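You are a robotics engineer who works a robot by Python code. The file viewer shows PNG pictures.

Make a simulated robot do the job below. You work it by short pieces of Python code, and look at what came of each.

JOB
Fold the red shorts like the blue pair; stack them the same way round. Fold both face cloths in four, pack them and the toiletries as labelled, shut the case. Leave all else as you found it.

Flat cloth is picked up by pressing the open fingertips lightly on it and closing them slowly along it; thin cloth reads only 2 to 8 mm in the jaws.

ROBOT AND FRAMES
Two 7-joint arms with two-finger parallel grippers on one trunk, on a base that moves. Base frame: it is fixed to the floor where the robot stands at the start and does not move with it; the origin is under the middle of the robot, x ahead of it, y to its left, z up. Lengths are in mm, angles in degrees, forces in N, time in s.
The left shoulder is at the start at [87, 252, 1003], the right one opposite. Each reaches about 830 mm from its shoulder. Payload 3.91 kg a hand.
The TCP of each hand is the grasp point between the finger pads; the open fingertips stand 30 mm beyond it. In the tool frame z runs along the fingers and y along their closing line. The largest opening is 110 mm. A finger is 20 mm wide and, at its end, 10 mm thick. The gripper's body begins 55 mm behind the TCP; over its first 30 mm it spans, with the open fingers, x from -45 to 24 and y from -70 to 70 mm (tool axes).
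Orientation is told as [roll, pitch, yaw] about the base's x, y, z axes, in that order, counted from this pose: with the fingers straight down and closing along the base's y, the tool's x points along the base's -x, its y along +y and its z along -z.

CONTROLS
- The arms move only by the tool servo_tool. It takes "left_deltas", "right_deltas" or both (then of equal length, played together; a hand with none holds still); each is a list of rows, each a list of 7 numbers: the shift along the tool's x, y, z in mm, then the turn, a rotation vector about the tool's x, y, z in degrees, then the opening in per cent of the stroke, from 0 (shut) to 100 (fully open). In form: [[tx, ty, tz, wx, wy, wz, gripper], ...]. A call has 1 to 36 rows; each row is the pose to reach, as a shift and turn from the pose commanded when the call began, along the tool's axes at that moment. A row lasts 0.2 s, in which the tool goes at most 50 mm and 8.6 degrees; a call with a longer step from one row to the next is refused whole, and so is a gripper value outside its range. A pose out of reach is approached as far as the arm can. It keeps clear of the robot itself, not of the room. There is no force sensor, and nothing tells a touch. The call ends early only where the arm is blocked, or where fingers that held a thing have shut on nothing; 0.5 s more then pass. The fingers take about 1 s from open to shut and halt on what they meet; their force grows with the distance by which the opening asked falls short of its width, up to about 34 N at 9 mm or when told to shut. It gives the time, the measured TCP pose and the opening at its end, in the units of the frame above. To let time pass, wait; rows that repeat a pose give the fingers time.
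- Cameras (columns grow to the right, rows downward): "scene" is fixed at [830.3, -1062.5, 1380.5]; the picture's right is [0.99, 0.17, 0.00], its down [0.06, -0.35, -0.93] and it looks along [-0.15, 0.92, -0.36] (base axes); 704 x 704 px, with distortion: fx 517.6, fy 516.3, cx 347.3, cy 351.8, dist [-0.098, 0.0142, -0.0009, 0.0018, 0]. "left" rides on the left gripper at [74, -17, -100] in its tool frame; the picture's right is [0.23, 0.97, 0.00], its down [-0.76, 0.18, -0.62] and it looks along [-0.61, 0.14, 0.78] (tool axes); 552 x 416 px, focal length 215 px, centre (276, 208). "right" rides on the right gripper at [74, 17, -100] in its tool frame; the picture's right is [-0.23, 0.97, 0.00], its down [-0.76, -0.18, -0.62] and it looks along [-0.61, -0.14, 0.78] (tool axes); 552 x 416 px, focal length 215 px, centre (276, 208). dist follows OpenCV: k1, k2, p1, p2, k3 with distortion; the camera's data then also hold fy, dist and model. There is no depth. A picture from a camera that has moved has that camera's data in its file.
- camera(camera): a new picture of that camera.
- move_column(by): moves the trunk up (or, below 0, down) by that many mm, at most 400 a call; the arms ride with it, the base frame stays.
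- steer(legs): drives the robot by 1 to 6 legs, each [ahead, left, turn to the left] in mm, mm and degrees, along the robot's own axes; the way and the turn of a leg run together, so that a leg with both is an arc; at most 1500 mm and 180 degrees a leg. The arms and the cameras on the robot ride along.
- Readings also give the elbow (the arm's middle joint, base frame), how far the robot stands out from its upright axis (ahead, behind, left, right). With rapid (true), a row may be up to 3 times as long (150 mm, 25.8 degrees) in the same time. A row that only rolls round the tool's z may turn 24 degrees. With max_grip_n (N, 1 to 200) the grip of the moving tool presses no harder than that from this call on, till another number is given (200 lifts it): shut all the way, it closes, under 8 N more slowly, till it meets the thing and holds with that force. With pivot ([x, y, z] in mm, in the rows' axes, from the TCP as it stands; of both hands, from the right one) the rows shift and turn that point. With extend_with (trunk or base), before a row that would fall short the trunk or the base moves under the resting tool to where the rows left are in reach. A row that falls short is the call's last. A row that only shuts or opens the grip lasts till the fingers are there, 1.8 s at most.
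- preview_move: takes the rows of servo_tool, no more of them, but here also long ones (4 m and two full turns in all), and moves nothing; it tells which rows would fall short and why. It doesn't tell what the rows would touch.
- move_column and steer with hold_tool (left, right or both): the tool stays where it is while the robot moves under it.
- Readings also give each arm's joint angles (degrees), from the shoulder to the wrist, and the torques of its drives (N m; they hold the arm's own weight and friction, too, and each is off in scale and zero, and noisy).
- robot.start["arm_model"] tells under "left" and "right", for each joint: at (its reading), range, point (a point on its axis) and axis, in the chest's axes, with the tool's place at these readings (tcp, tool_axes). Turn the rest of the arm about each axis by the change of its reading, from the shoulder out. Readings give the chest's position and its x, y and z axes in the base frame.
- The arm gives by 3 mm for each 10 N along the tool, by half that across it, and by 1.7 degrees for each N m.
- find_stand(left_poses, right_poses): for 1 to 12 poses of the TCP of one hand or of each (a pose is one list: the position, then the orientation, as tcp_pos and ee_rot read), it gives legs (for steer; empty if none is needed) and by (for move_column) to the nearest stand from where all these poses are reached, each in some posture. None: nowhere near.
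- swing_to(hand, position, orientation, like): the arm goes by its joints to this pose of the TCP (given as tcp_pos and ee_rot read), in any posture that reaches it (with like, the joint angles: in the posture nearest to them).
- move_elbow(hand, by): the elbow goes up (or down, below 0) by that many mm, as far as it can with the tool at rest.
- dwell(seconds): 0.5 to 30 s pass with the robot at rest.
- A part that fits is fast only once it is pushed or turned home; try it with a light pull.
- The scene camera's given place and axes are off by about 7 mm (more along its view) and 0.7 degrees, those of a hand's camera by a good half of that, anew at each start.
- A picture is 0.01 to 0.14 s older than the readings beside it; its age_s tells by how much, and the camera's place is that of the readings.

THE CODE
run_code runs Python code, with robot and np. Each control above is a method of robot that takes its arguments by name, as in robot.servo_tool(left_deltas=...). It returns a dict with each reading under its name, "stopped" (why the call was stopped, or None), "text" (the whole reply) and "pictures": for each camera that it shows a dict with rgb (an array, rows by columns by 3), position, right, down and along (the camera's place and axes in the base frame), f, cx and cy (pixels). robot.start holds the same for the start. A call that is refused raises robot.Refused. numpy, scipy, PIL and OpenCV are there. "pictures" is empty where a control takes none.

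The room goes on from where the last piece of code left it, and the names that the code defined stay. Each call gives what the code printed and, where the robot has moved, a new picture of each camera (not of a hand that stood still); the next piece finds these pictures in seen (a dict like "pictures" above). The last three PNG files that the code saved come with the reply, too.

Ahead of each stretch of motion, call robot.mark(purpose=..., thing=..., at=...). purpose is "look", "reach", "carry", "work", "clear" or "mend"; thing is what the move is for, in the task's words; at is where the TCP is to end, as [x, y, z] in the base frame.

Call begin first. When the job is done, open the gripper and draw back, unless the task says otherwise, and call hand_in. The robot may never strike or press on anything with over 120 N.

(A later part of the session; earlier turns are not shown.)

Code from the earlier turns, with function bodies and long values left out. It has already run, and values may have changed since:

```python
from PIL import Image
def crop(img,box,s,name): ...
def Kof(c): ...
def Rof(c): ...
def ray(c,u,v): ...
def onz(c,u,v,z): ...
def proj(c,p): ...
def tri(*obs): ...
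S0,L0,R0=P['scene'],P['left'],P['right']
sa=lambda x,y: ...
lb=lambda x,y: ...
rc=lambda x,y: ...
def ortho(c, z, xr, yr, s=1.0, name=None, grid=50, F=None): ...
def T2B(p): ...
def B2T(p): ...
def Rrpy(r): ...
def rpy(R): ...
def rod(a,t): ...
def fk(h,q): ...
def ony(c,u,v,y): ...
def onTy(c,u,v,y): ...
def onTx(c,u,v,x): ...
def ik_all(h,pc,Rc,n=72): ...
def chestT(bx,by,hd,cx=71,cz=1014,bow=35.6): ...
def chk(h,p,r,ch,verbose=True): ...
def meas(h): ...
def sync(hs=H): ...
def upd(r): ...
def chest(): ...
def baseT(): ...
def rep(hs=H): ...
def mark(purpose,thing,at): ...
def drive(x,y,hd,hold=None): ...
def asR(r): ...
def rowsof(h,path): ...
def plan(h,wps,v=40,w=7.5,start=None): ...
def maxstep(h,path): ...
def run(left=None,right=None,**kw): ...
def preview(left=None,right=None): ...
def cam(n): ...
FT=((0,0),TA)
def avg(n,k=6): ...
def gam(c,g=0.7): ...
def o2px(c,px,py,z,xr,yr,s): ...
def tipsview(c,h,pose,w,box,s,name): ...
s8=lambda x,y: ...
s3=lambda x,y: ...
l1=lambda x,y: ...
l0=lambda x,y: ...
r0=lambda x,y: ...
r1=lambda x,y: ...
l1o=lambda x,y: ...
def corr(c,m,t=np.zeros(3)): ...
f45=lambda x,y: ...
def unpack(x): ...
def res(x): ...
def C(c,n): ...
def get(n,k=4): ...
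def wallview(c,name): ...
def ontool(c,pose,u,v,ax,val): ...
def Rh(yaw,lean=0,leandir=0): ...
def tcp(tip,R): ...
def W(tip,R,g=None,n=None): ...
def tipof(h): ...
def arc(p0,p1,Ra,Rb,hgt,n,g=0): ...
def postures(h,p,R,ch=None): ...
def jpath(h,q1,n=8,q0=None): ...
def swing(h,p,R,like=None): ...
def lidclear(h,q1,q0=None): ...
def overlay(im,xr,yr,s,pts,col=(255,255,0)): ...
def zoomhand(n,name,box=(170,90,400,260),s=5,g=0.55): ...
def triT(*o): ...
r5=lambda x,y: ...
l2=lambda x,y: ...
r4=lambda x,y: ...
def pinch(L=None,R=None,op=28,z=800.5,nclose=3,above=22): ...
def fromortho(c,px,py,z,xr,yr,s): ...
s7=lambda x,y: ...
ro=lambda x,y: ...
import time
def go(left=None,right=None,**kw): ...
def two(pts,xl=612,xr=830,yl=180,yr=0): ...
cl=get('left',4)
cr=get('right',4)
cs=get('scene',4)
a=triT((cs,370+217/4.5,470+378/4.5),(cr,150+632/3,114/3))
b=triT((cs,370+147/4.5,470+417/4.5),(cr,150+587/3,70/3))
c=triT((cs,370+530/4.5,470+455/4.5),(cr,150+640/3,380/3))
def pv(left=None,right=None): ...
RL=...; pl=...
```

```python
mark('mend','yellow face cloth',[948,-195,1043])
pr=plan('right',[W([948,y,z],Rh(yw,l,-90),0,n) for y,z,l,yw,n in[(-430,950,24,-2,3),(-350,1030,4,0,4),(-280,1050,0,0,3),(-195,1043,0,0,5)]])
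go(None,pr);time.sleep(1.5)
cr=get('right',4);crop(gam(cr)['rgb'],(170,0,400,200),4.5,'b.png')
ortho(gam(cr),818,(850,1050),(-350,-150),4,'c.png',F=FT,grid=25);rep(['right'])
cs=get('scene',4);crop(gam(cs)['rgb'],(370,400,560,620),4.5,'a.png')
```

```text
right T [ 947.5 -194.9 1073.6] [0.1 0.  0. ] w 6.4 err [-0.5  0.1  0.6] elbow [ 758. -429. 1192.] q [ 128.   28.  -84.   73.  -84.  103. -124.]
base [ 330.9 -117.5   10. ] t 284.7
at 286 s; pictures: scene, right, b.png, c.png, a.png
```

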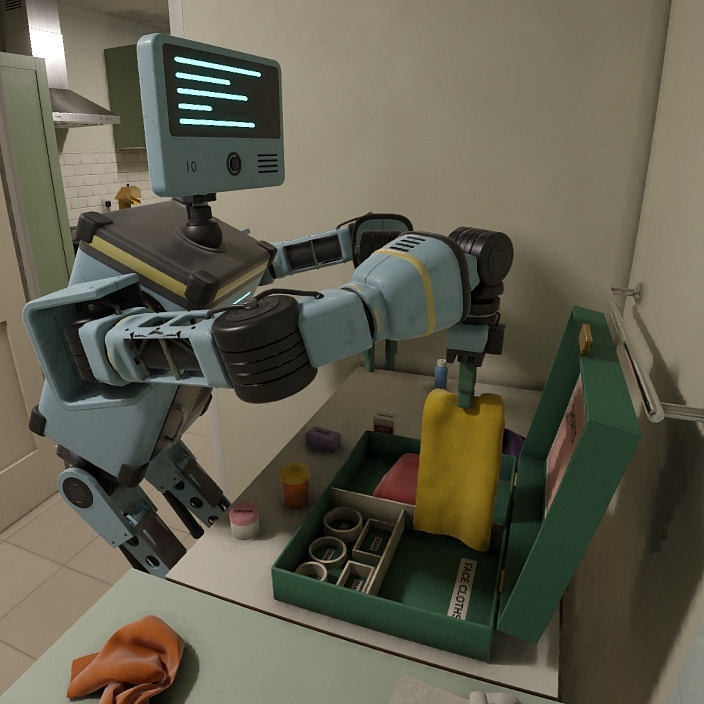

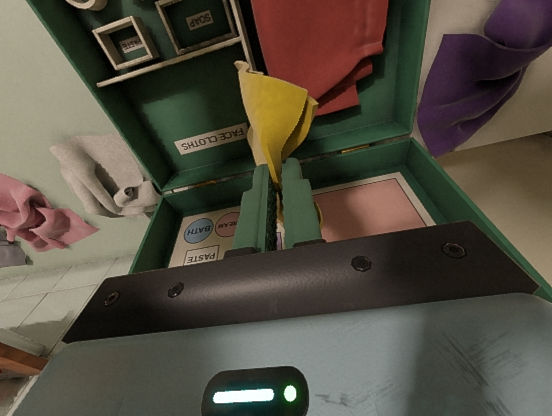

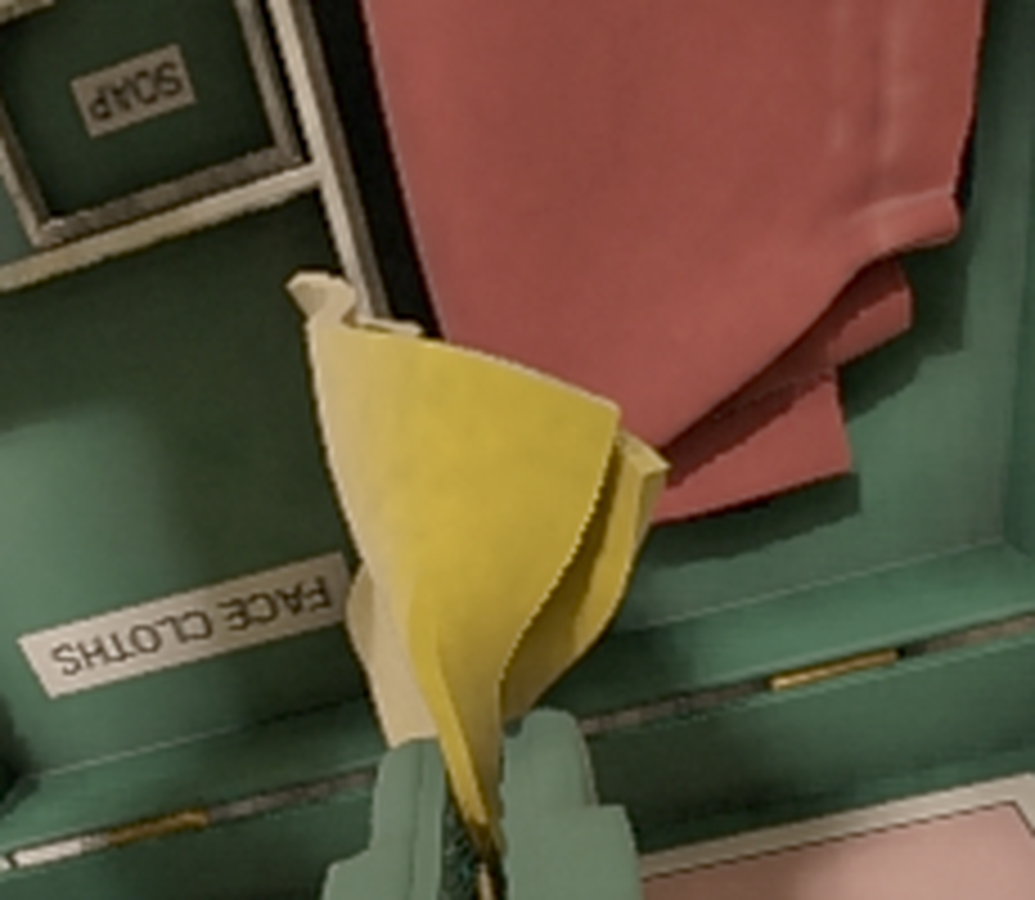

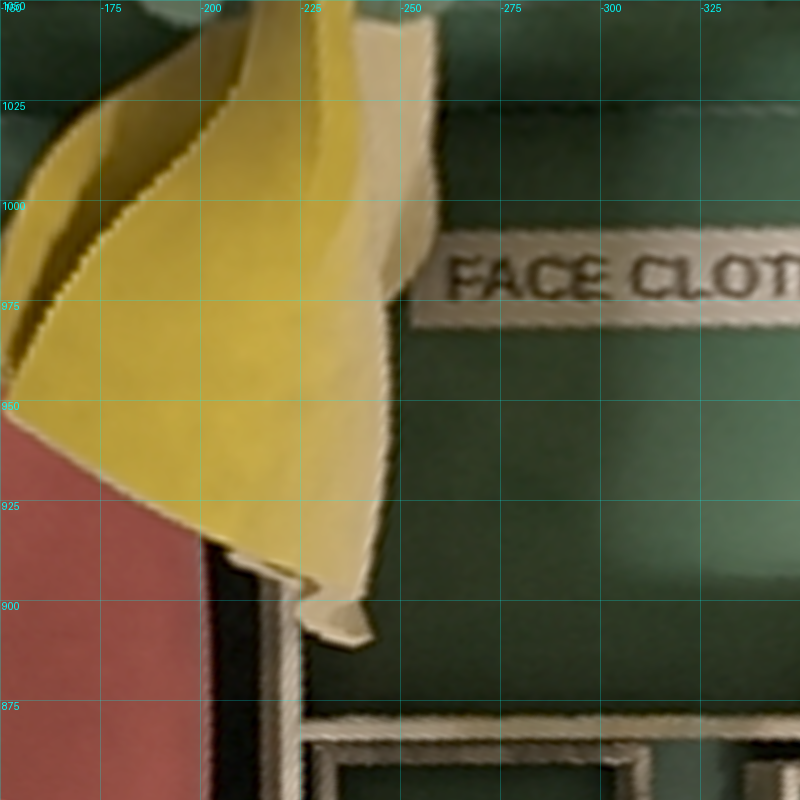

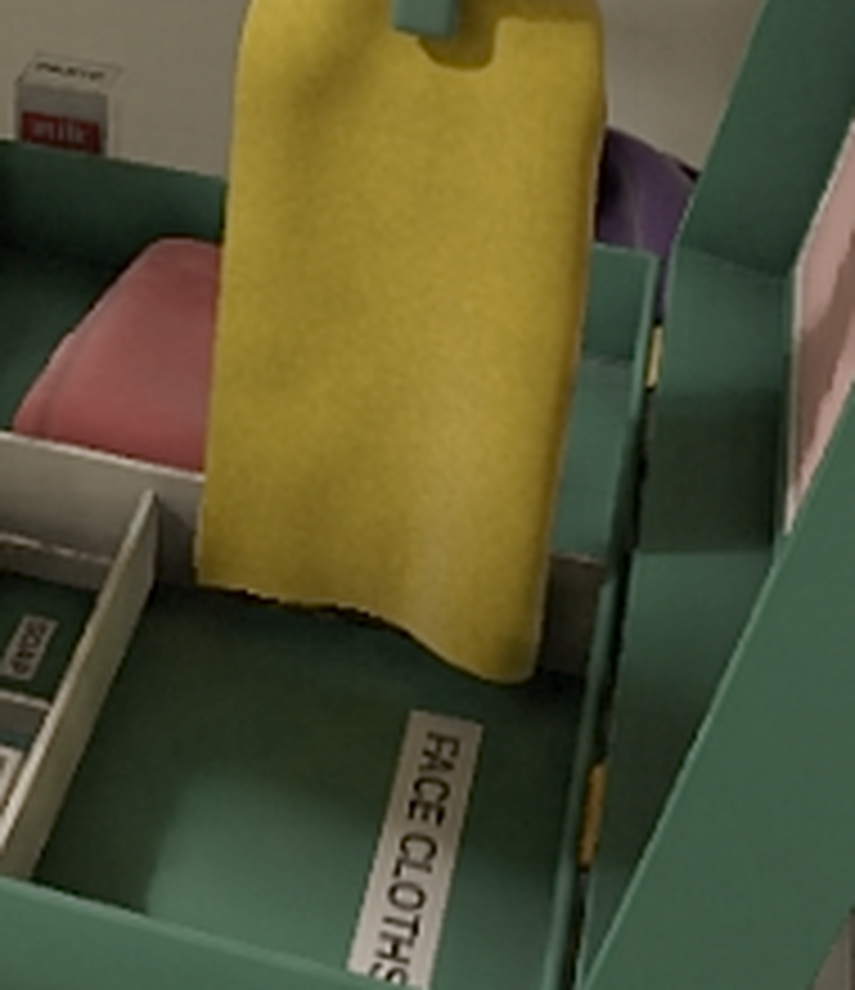

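```python
print(onTy(cs,370+198/4.5,400+583/4.5,-243),onTy(cs,370+515/4.5,400+683/4.5,-258))
mark('work','yellow face cloth',[948,-385,900])
pr=plan('right',[W([948,y,z],Rh(0,l,-90),0,n) for y,z,l,n in[(-197,1020,0,2),(-225,1011,0,2),(-265,1003,0,2),(-310,962,0,3),(-385,902,10,4)]])
go(None,pr);time.sleep(.7)
cr=get('right',4);crop(gam(cr)['rgb'],(170,0,480,230),3.4,'b.png')
ortho(gam(cr),812,(850,1050),(-450,-200),4,'c.png',F=FT,grid=25);rep(['right'])
cs=get('scene',4);crop(gam(cs)['rgb'],(370,470,560,680),4.5,'a.png')
```

```text
[ 891.5 -243.   826.5] [1004.  -258.   826.8]
right T [ 947.7 -390.7  931.9] [ 9.6 -0.1  0.1] w 6.4 err [-0.3 -0.4  0.4] elbow [ 682. -581. 1116.] q [ 114.   58.  -86.   85.  -84.   85. -144.]
base [ 330.9 -117.5   10. ] t 288.8
at 289 s; pictures: scene, right, b.png, c.png, a.png
```

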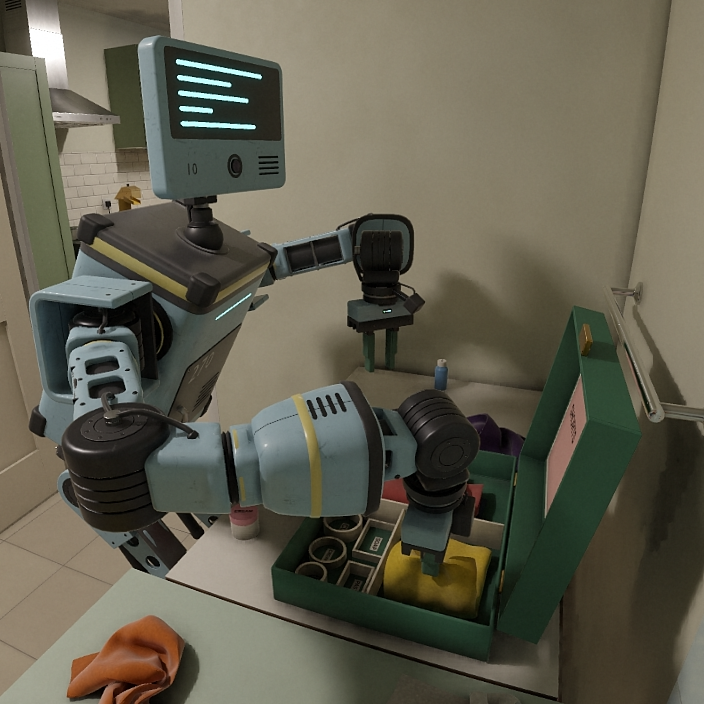

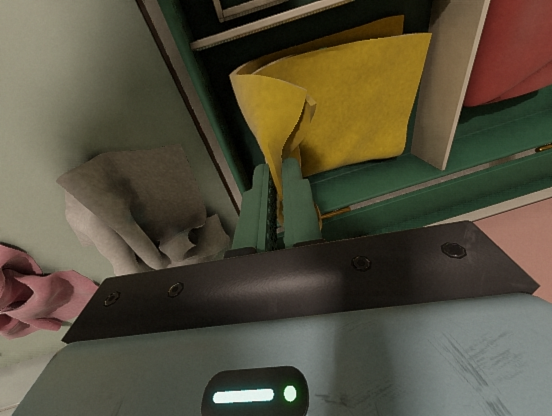

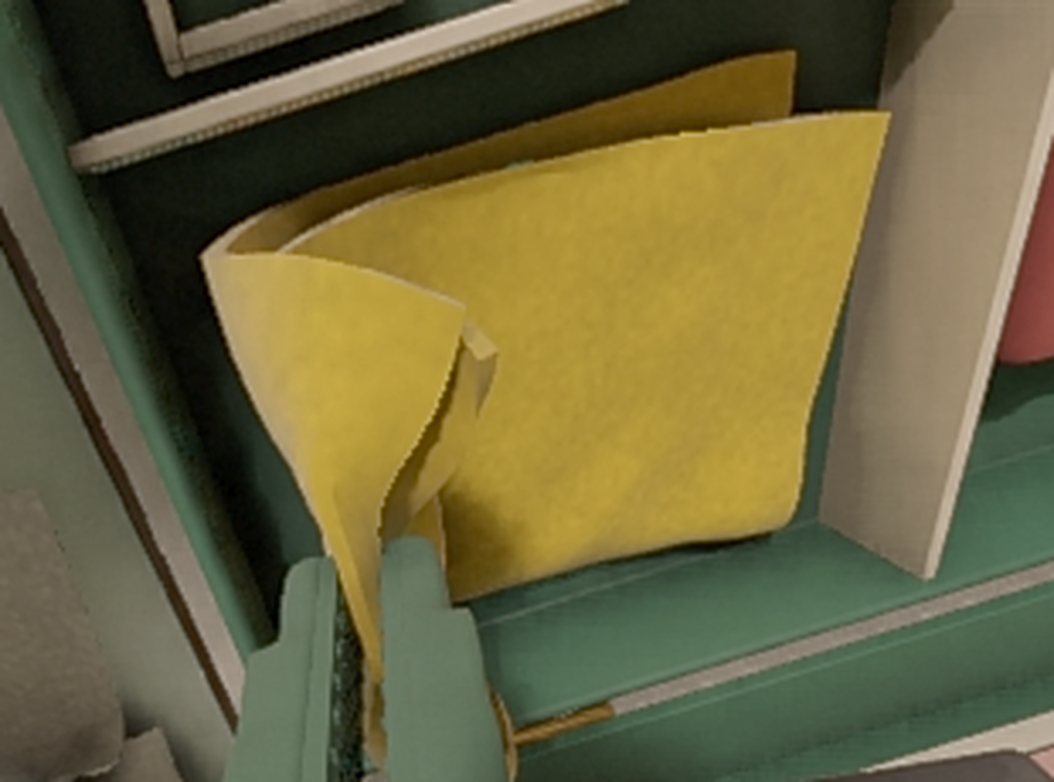

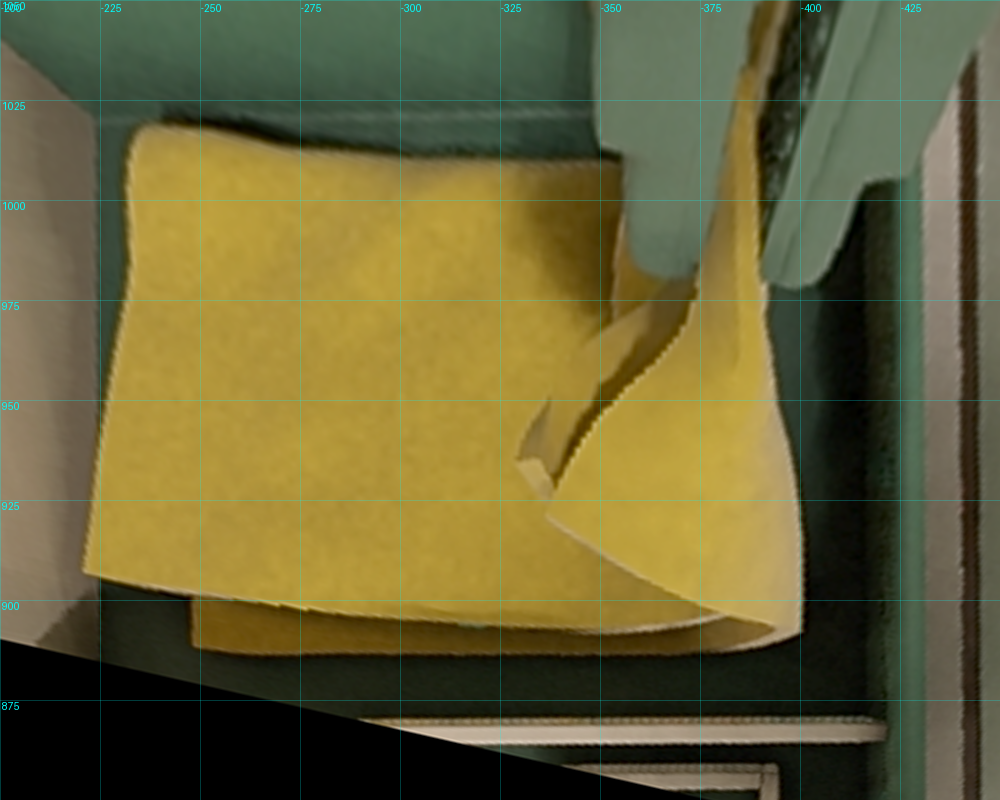

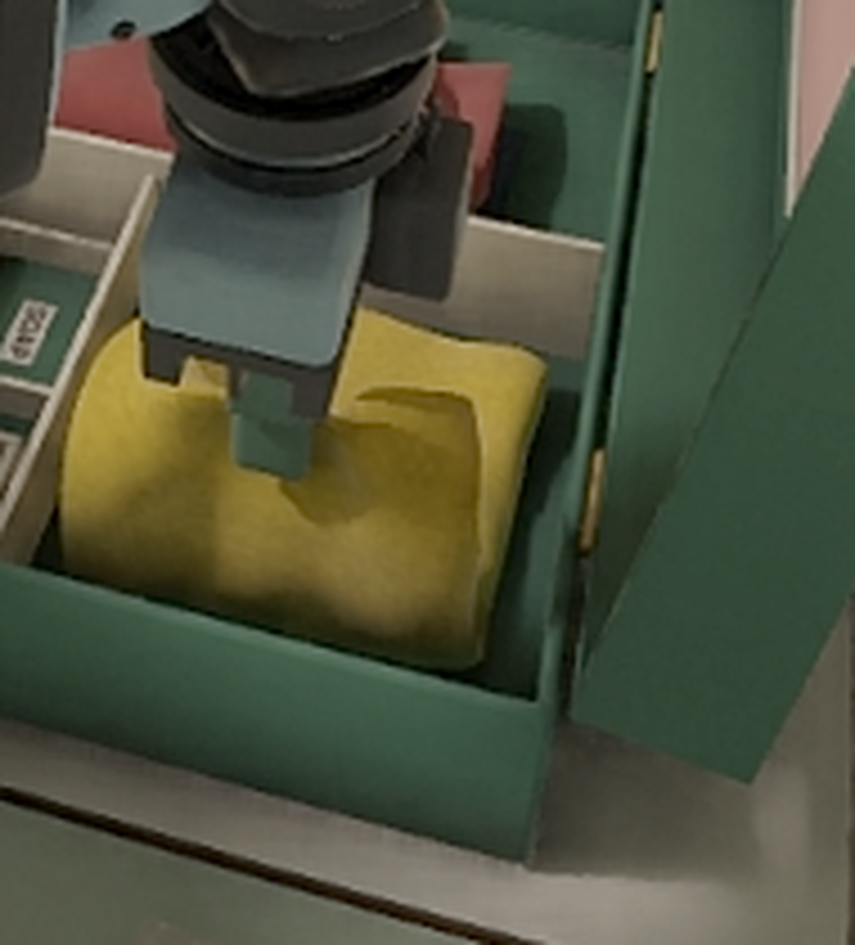

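```python
mark('work','yellow face cloth',[947,-284,828])
pr=plan('right',[W([948,y,z],Rh(0,abs(l),90*np.sign(l)),0,n) for y,z,l,n in[(-425,893,-20,3)]])
go(None,pr);time.sleep(.3)
cr=get('right',3);ortho(gam(cr),812,(850,1050),(-450,-200),4,'c.png',F=FT,grid=25)
```

```text
at 290 s; pictures: scene, right, c.png
```

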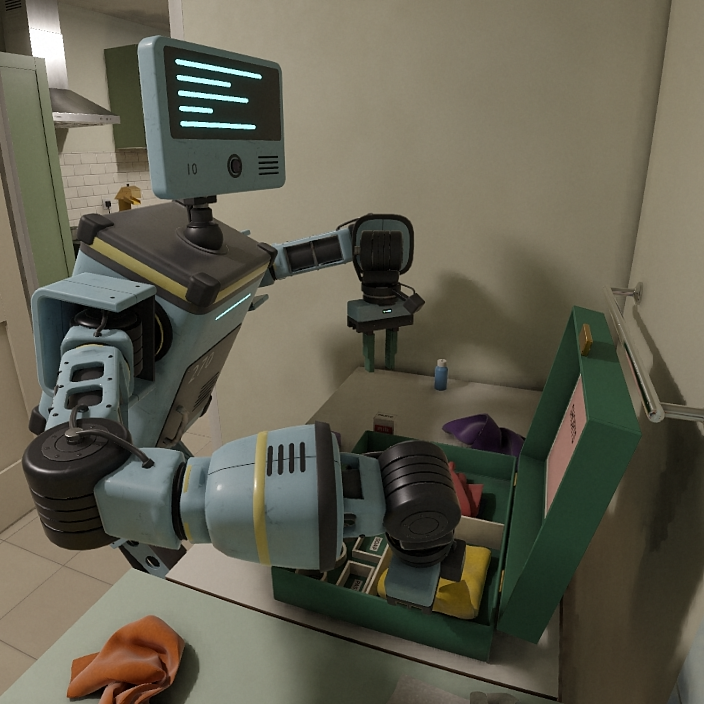

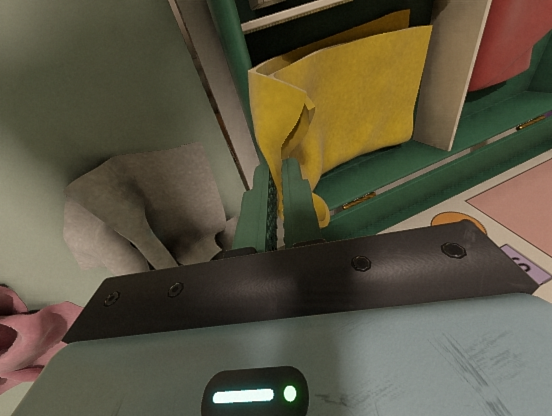

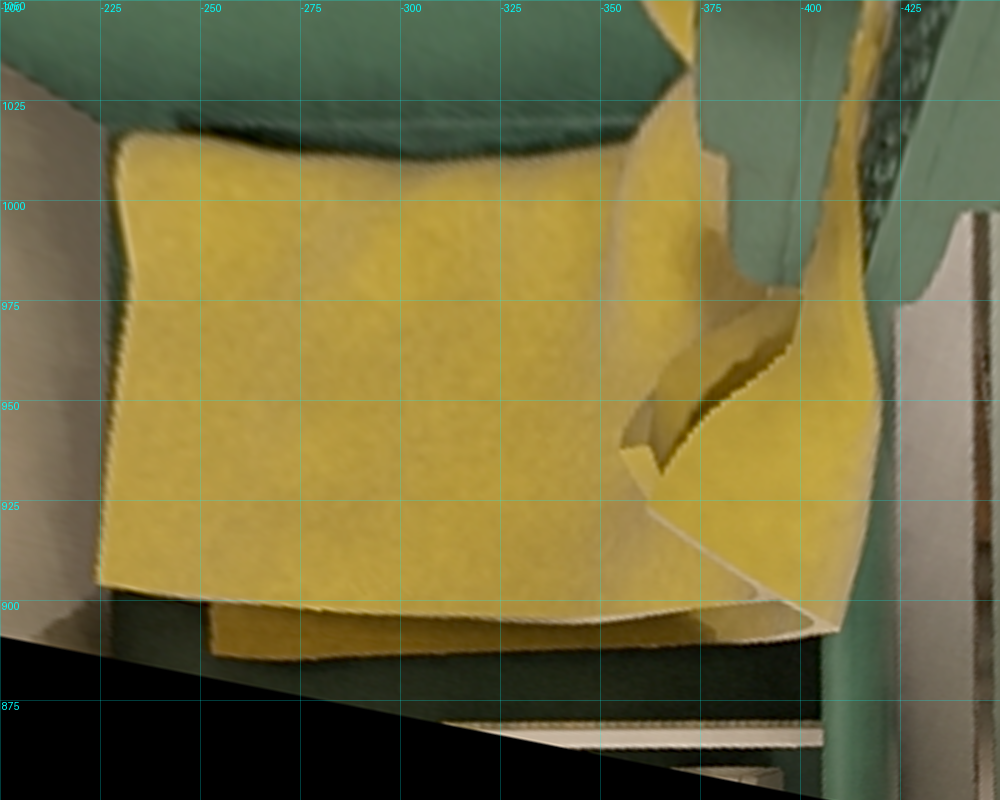

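```python
pr=plan('right',[W([948,y,z],Rh(0,abs(l),90*np.sign(l)),0,n) for y,z,l,n in[(-460,890,-36,3),(-420,915,-18,3),(-375,905,2,3),(-338,878,16,3),(-310,852,26,2)]])
go(None,pr);time.sleep(.3)
cr=get('right',3);ortho(gam(cr),812,(850,1050),(-450,-200),4,'c.png',F=FT,grid=25);crop(gam(cr)['rgb'],(130,0,480,230),3,'b.png')
cs=get('scene',4);crop(gam(cs)['rgb'],(370,470,560,680),4.5,'a.png');rep(['right'])
```

```text
right T [ 947.  -297.2  878.7] [-26.1   0.    0.2] w 4.4 err [-1.  -0.3 -0.3] elbow [ 754. -452. 1086.] q [ 109.   32.  -91.   79. -110.  105. -125.]
base [ 330.9 -117.5   10. ] t 293.3
at 293 s; pictures: scene, right, c.png, b.png, a.png
```

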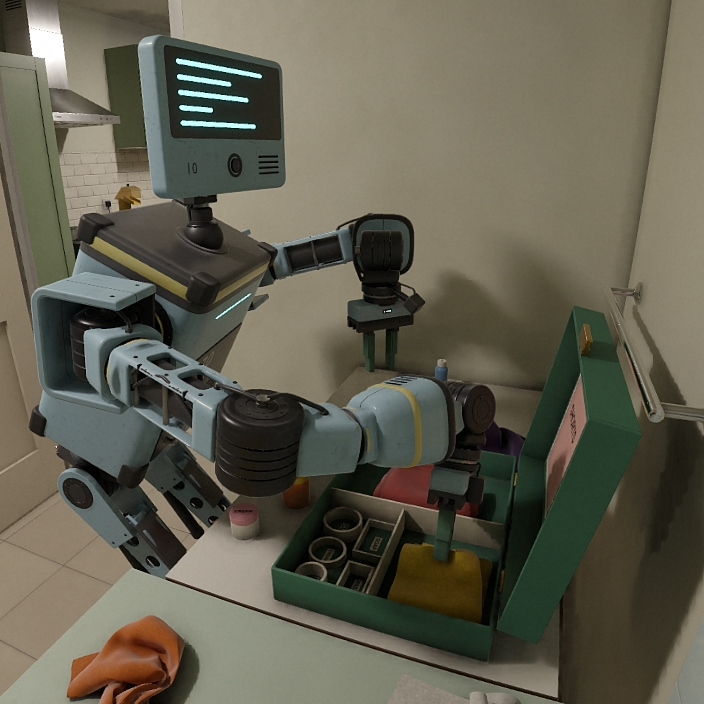

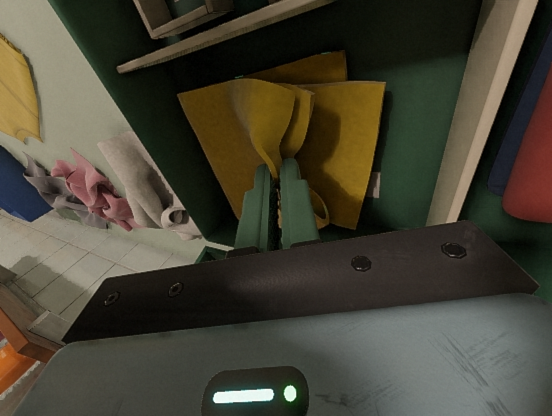

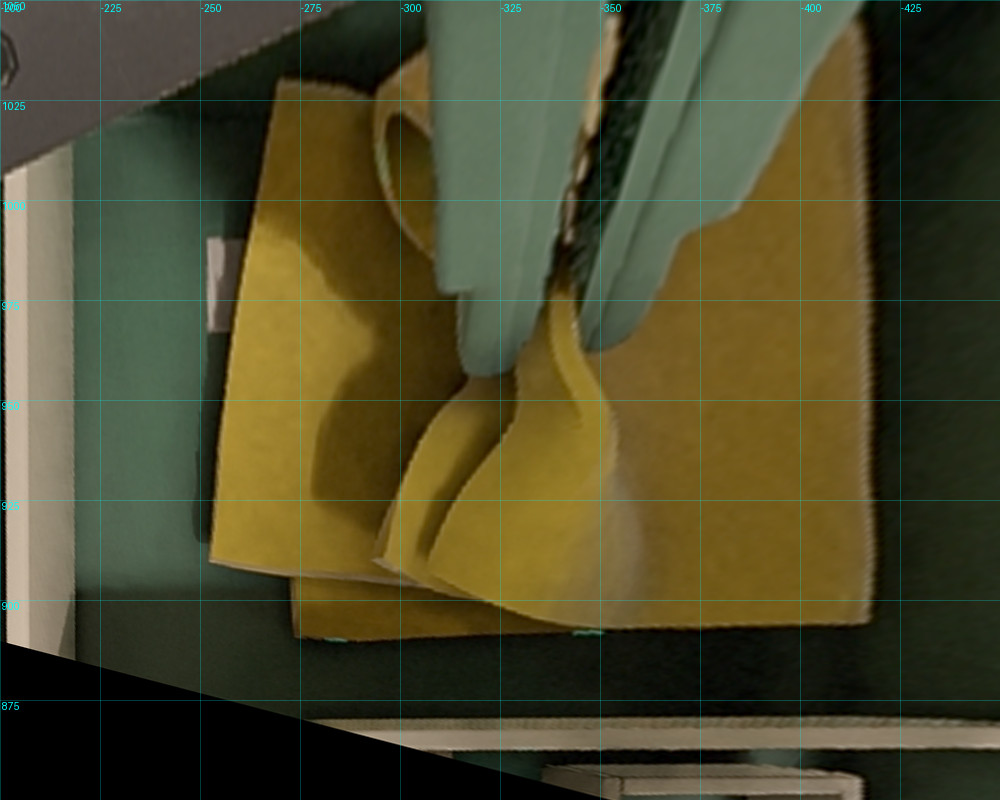

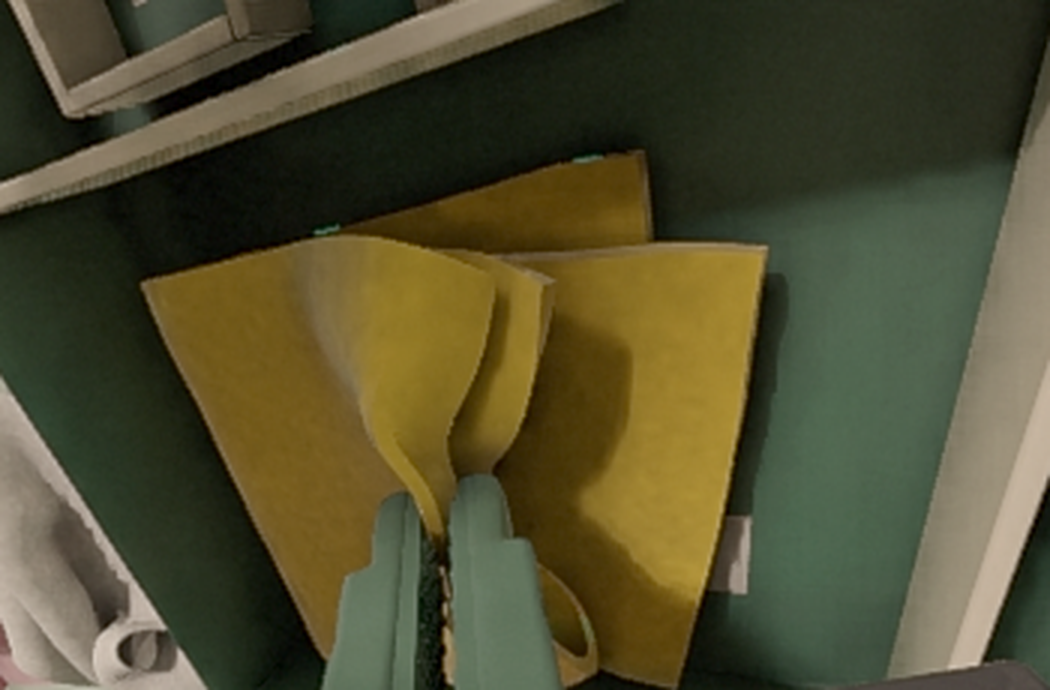

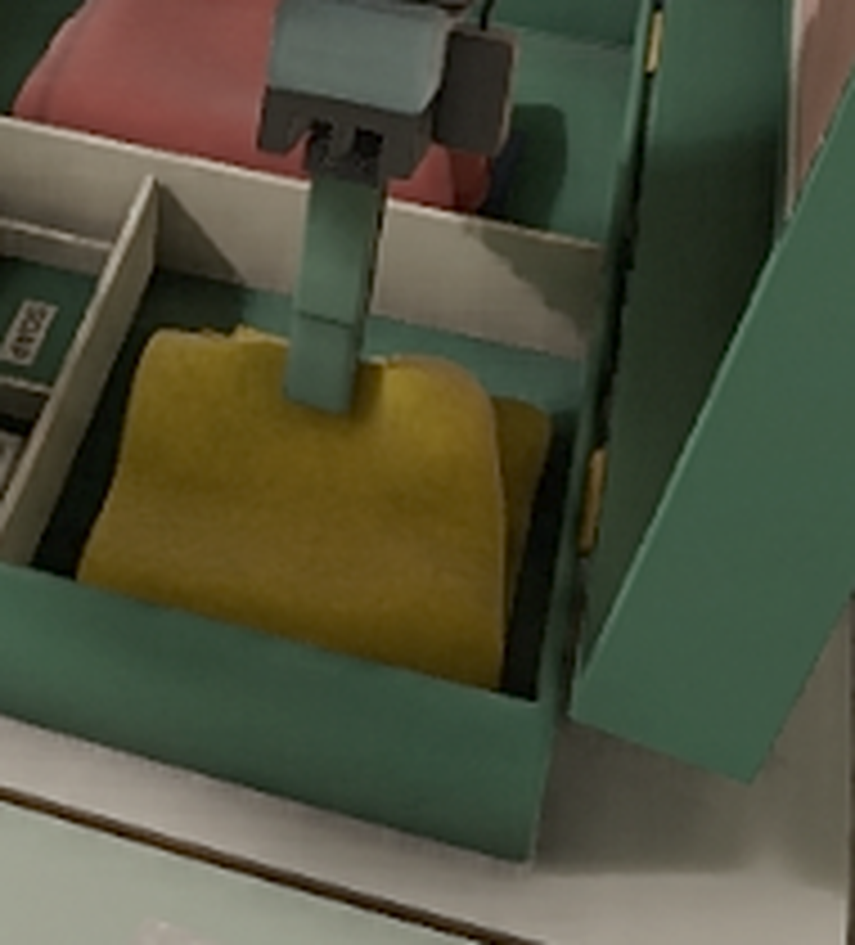

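```python
pr=plan('right',[W([948,-281,829],Rh(0,36,90),0,3)])
go(None,pr)
cr=get('right',3);ortho(gam(cr),815,(850,1050),(-450,-200),4,'c.png',F=FT,grid=25);crop(gam(cr)['rgb'],(130,0,480,230),3,'b.png')
cs=get('scene',4);crop(gam(cs)['rgb'],(370,470,560,680),4.5,'a.png');rep(['right'])
```

```text
right T [ 947.8 -264.   854. ] [-35.9  -0.2  -0.1] w 4.0 err [-0.2 -0.6  0.7] elbow [ 769. -388. 1095.] q [ 113.   21. -104.   69. -107.  104. -121.]
base [ 330.9 -117.5   10. ] t 294.5
at 294 s; pictures: scene, right, c.png, b.png, a.png
```

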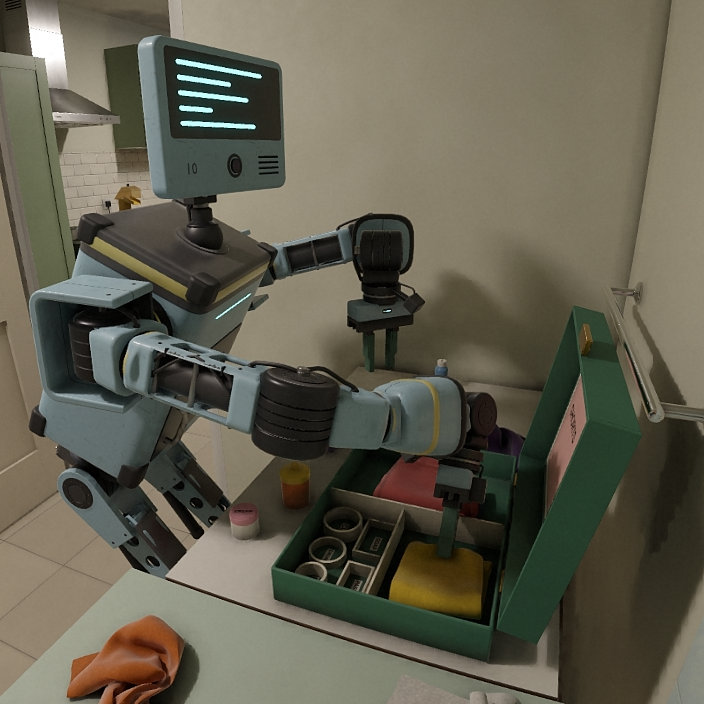

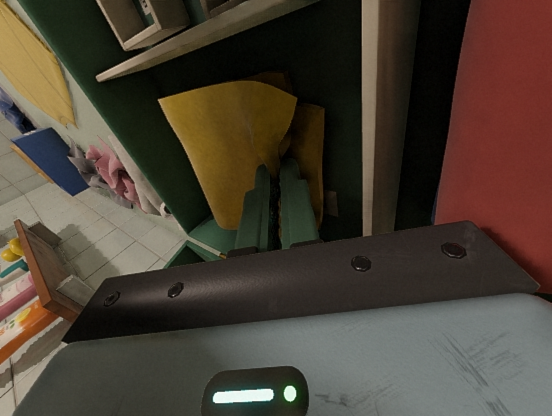

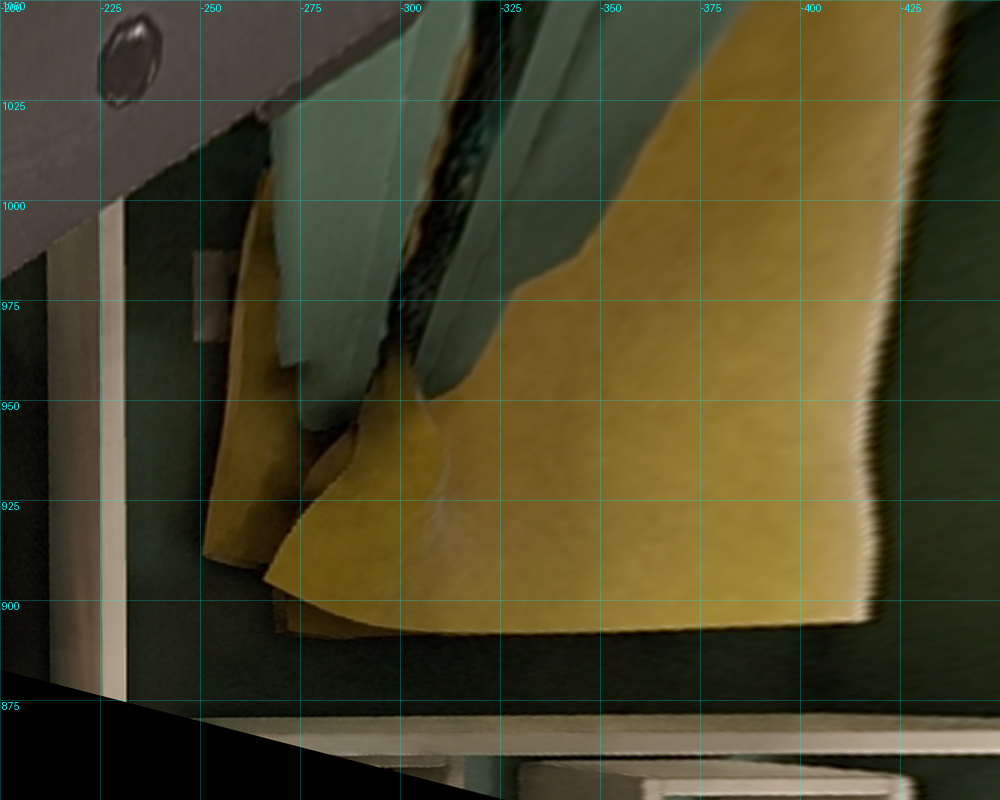

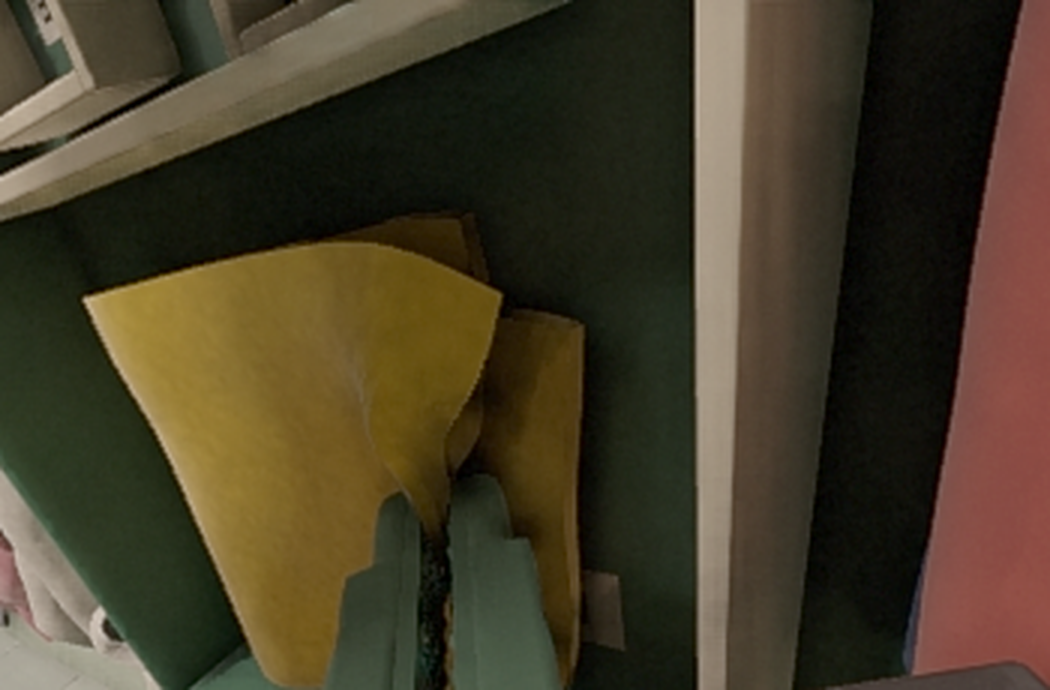

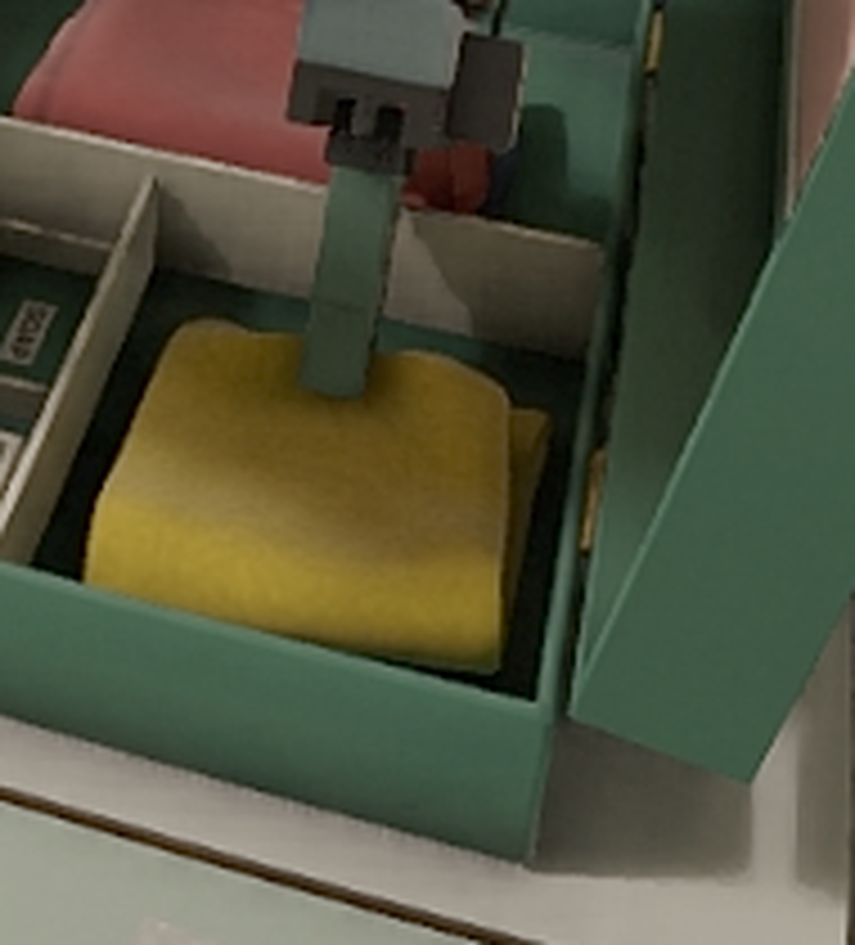

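```python
mark('clear','yellow face cloth',[945,-380,960])
u=np.array([0,np.sin(np.radians(36)),np.cos(np.radians(36))]);t=np.array([948,-281,829.])
pr=plan('right',[W(t+4*u,Rh(0,36,90),18,1),W(t+45*u,Rh(0,32,90),20,2),W([947,-270,915],Rh(0,15,90),24,3),W([945,-380,960],Rh(-15),30,4)])
go(None,pr);time.sleep(.5)
cr=get('right',6);ortho(gam(cr),822,(850,1050),(-450,-200),4,'c.png',F=FT,grid=25);crop(gam(cr)['rgb'],(0,0,552,260),2,'b.png')
cs=get('scene',4);crop(gam(cs)['rgb'],(370,470,560,680),4.5,'a.png');rep(['right'])
```

```text
right T [ 944.3 -380.8  990.1] [  0.   0. -15.] w 31.2 err [-0.7 -0.8  0.1] elbow [ 697. -563. 1149.] q [ 123.   54.  -89.   86.  -87.   96. -123.]
base [ 330.9 -117.5   10. ] t 297.2
at 297 s; pictures: scene, right, c.png, b.png, a.png
```

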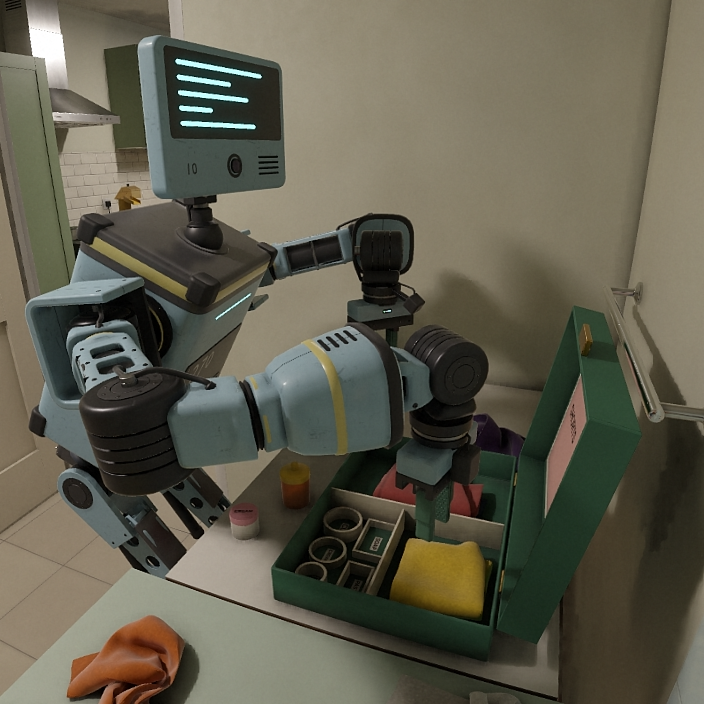

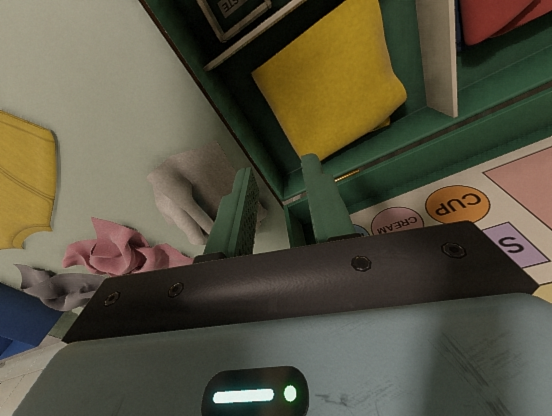

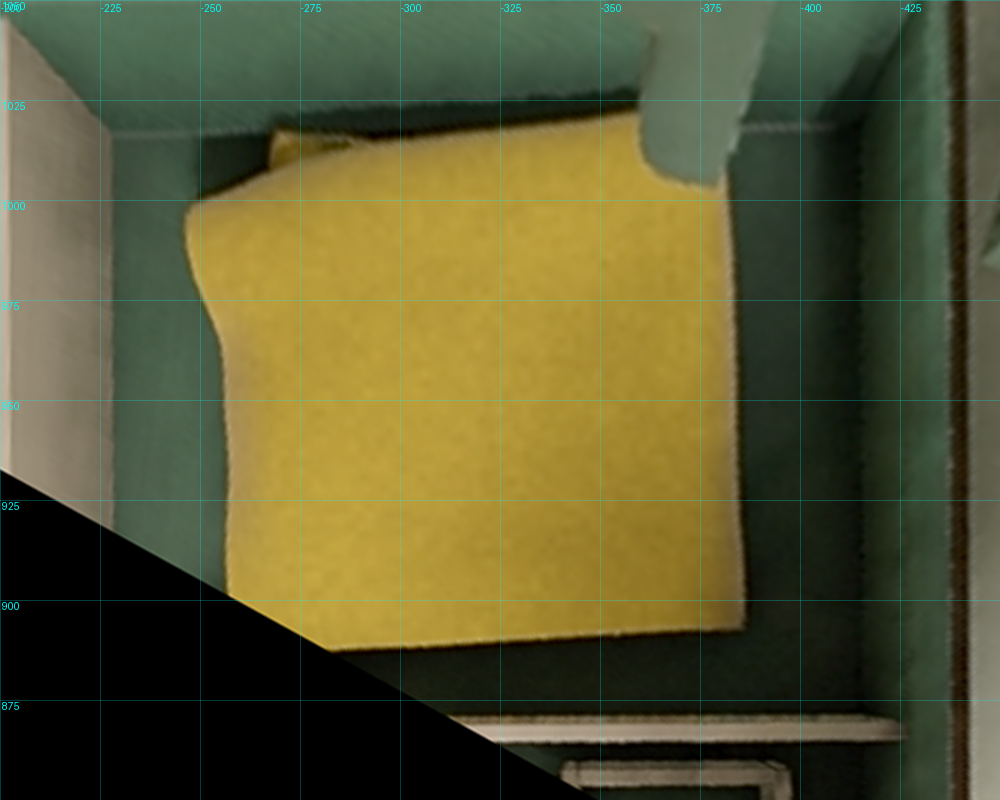

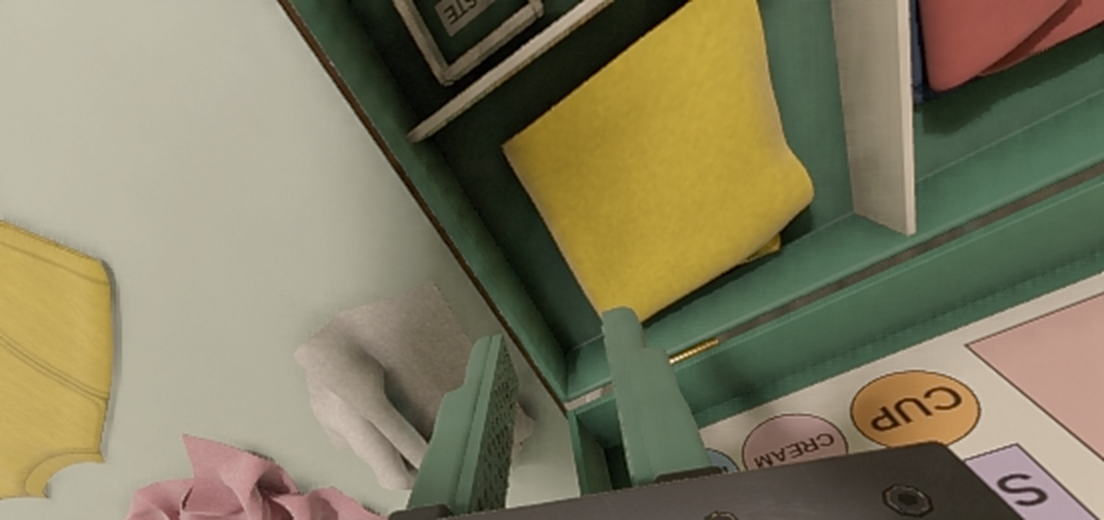

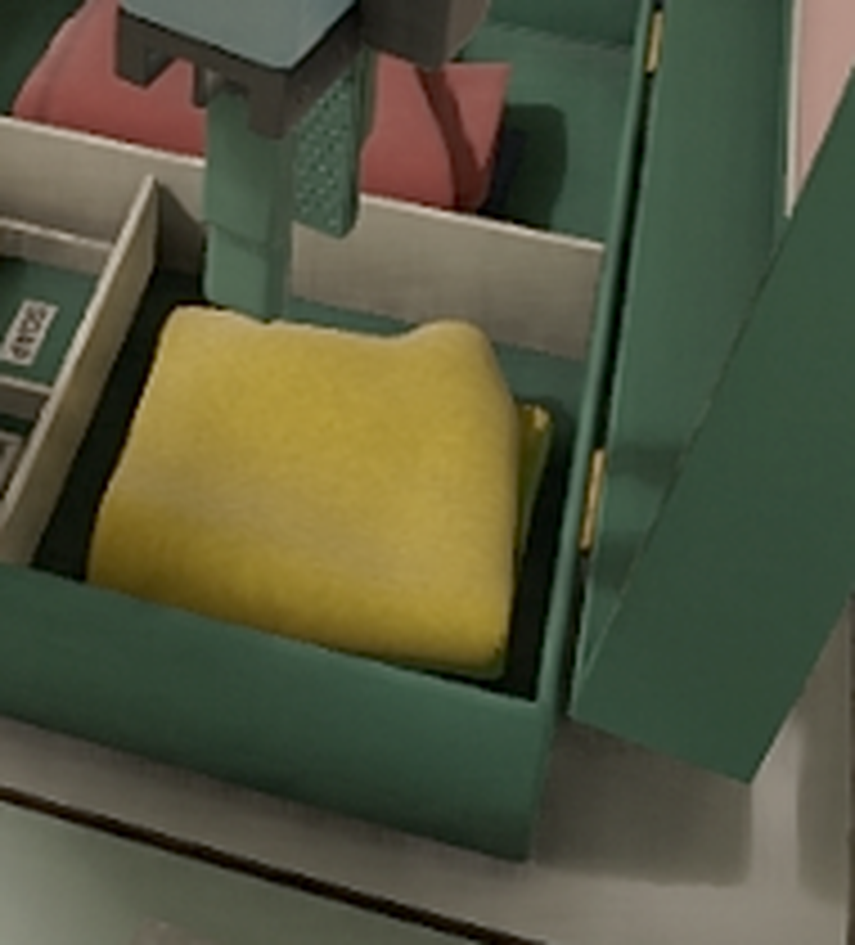

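```python
print(triT((cs,370+462/4.5,470+322/4.5),(cr,812/2,190/2)), triT((cs,370+95/4.5,470+545/4.5),(cr,504/2,147/2)))
ortho(gam(cr),800,(780,1130),(-760,-400),3,'c.png',F=FT,grid=50)
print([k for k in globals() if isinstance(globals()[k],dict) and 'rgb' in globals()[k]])
```

```text
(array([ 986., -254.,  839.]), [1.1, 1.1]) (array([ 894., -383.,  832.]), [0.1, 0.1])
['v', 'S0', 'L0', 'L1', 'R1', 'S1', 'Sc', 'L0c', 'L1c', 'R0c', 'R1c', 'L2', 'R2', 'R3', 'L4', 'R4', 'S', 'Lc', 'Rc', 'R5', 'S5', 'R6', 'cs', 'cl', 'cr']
at 297 s; pictures: c.png
```

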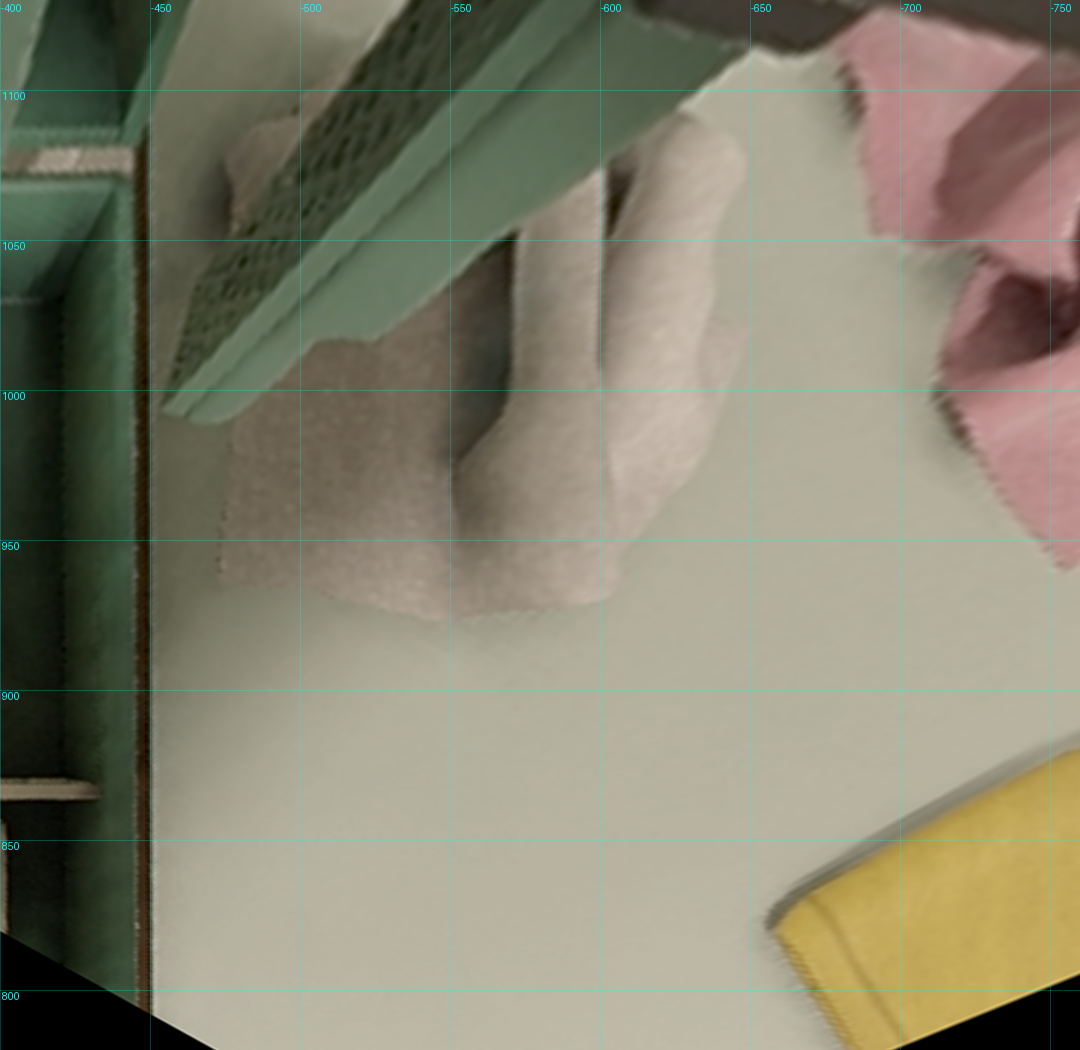

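```python
names=['S0','L0','L1','R1','L2','R2','R3','L4','R4','R5','R6']
ims=[]
for n in names:
    c=globals()[n];print(n,B2T(c['position']).round(),c['rgb'].shape)
tiles=[Image.fromarray(gam(globals()[n],.8)['rgb']).resize((552,416)) for n in names[1:]]
M=Image.new('RGB',(552*3,416*4))
for i,t in enumerate(tiles): M.paste(t,(552*(i%3),416*(i//3)))
M.save('a.png')
crop(gam(S0,.8)['rgb'],(250,340,620,704),3,'b.png')
```

```text
S0 [1018. -885. 1380.] (704, 704, 3)
L0 [ 408.  115. 1254.] (416, 552, 3)
L1 [ 633.   77. 1254.] (416, 552, 3)
R1 [ 661. -368. 1347.] (416, 552, 3)
L2 [ 548.  245. 1255.] (416, 552, 3)
R2 [ 794. -119. 1343.] (416, 552, 3)
R3 [ 659.  196. 1146.] (416, 552, 3)
L4 [ 674.  382. 1013.] (416, 552, 3)
R4 [ 761.  312. 1015.] (416, 552, 3)
R5 [ 827.   75. 1115.] (416, 552, 3)
R6 [ 941.  367. 1019.] (416, 552, 3)
at 297 s; pictures: a.png, b.png
```

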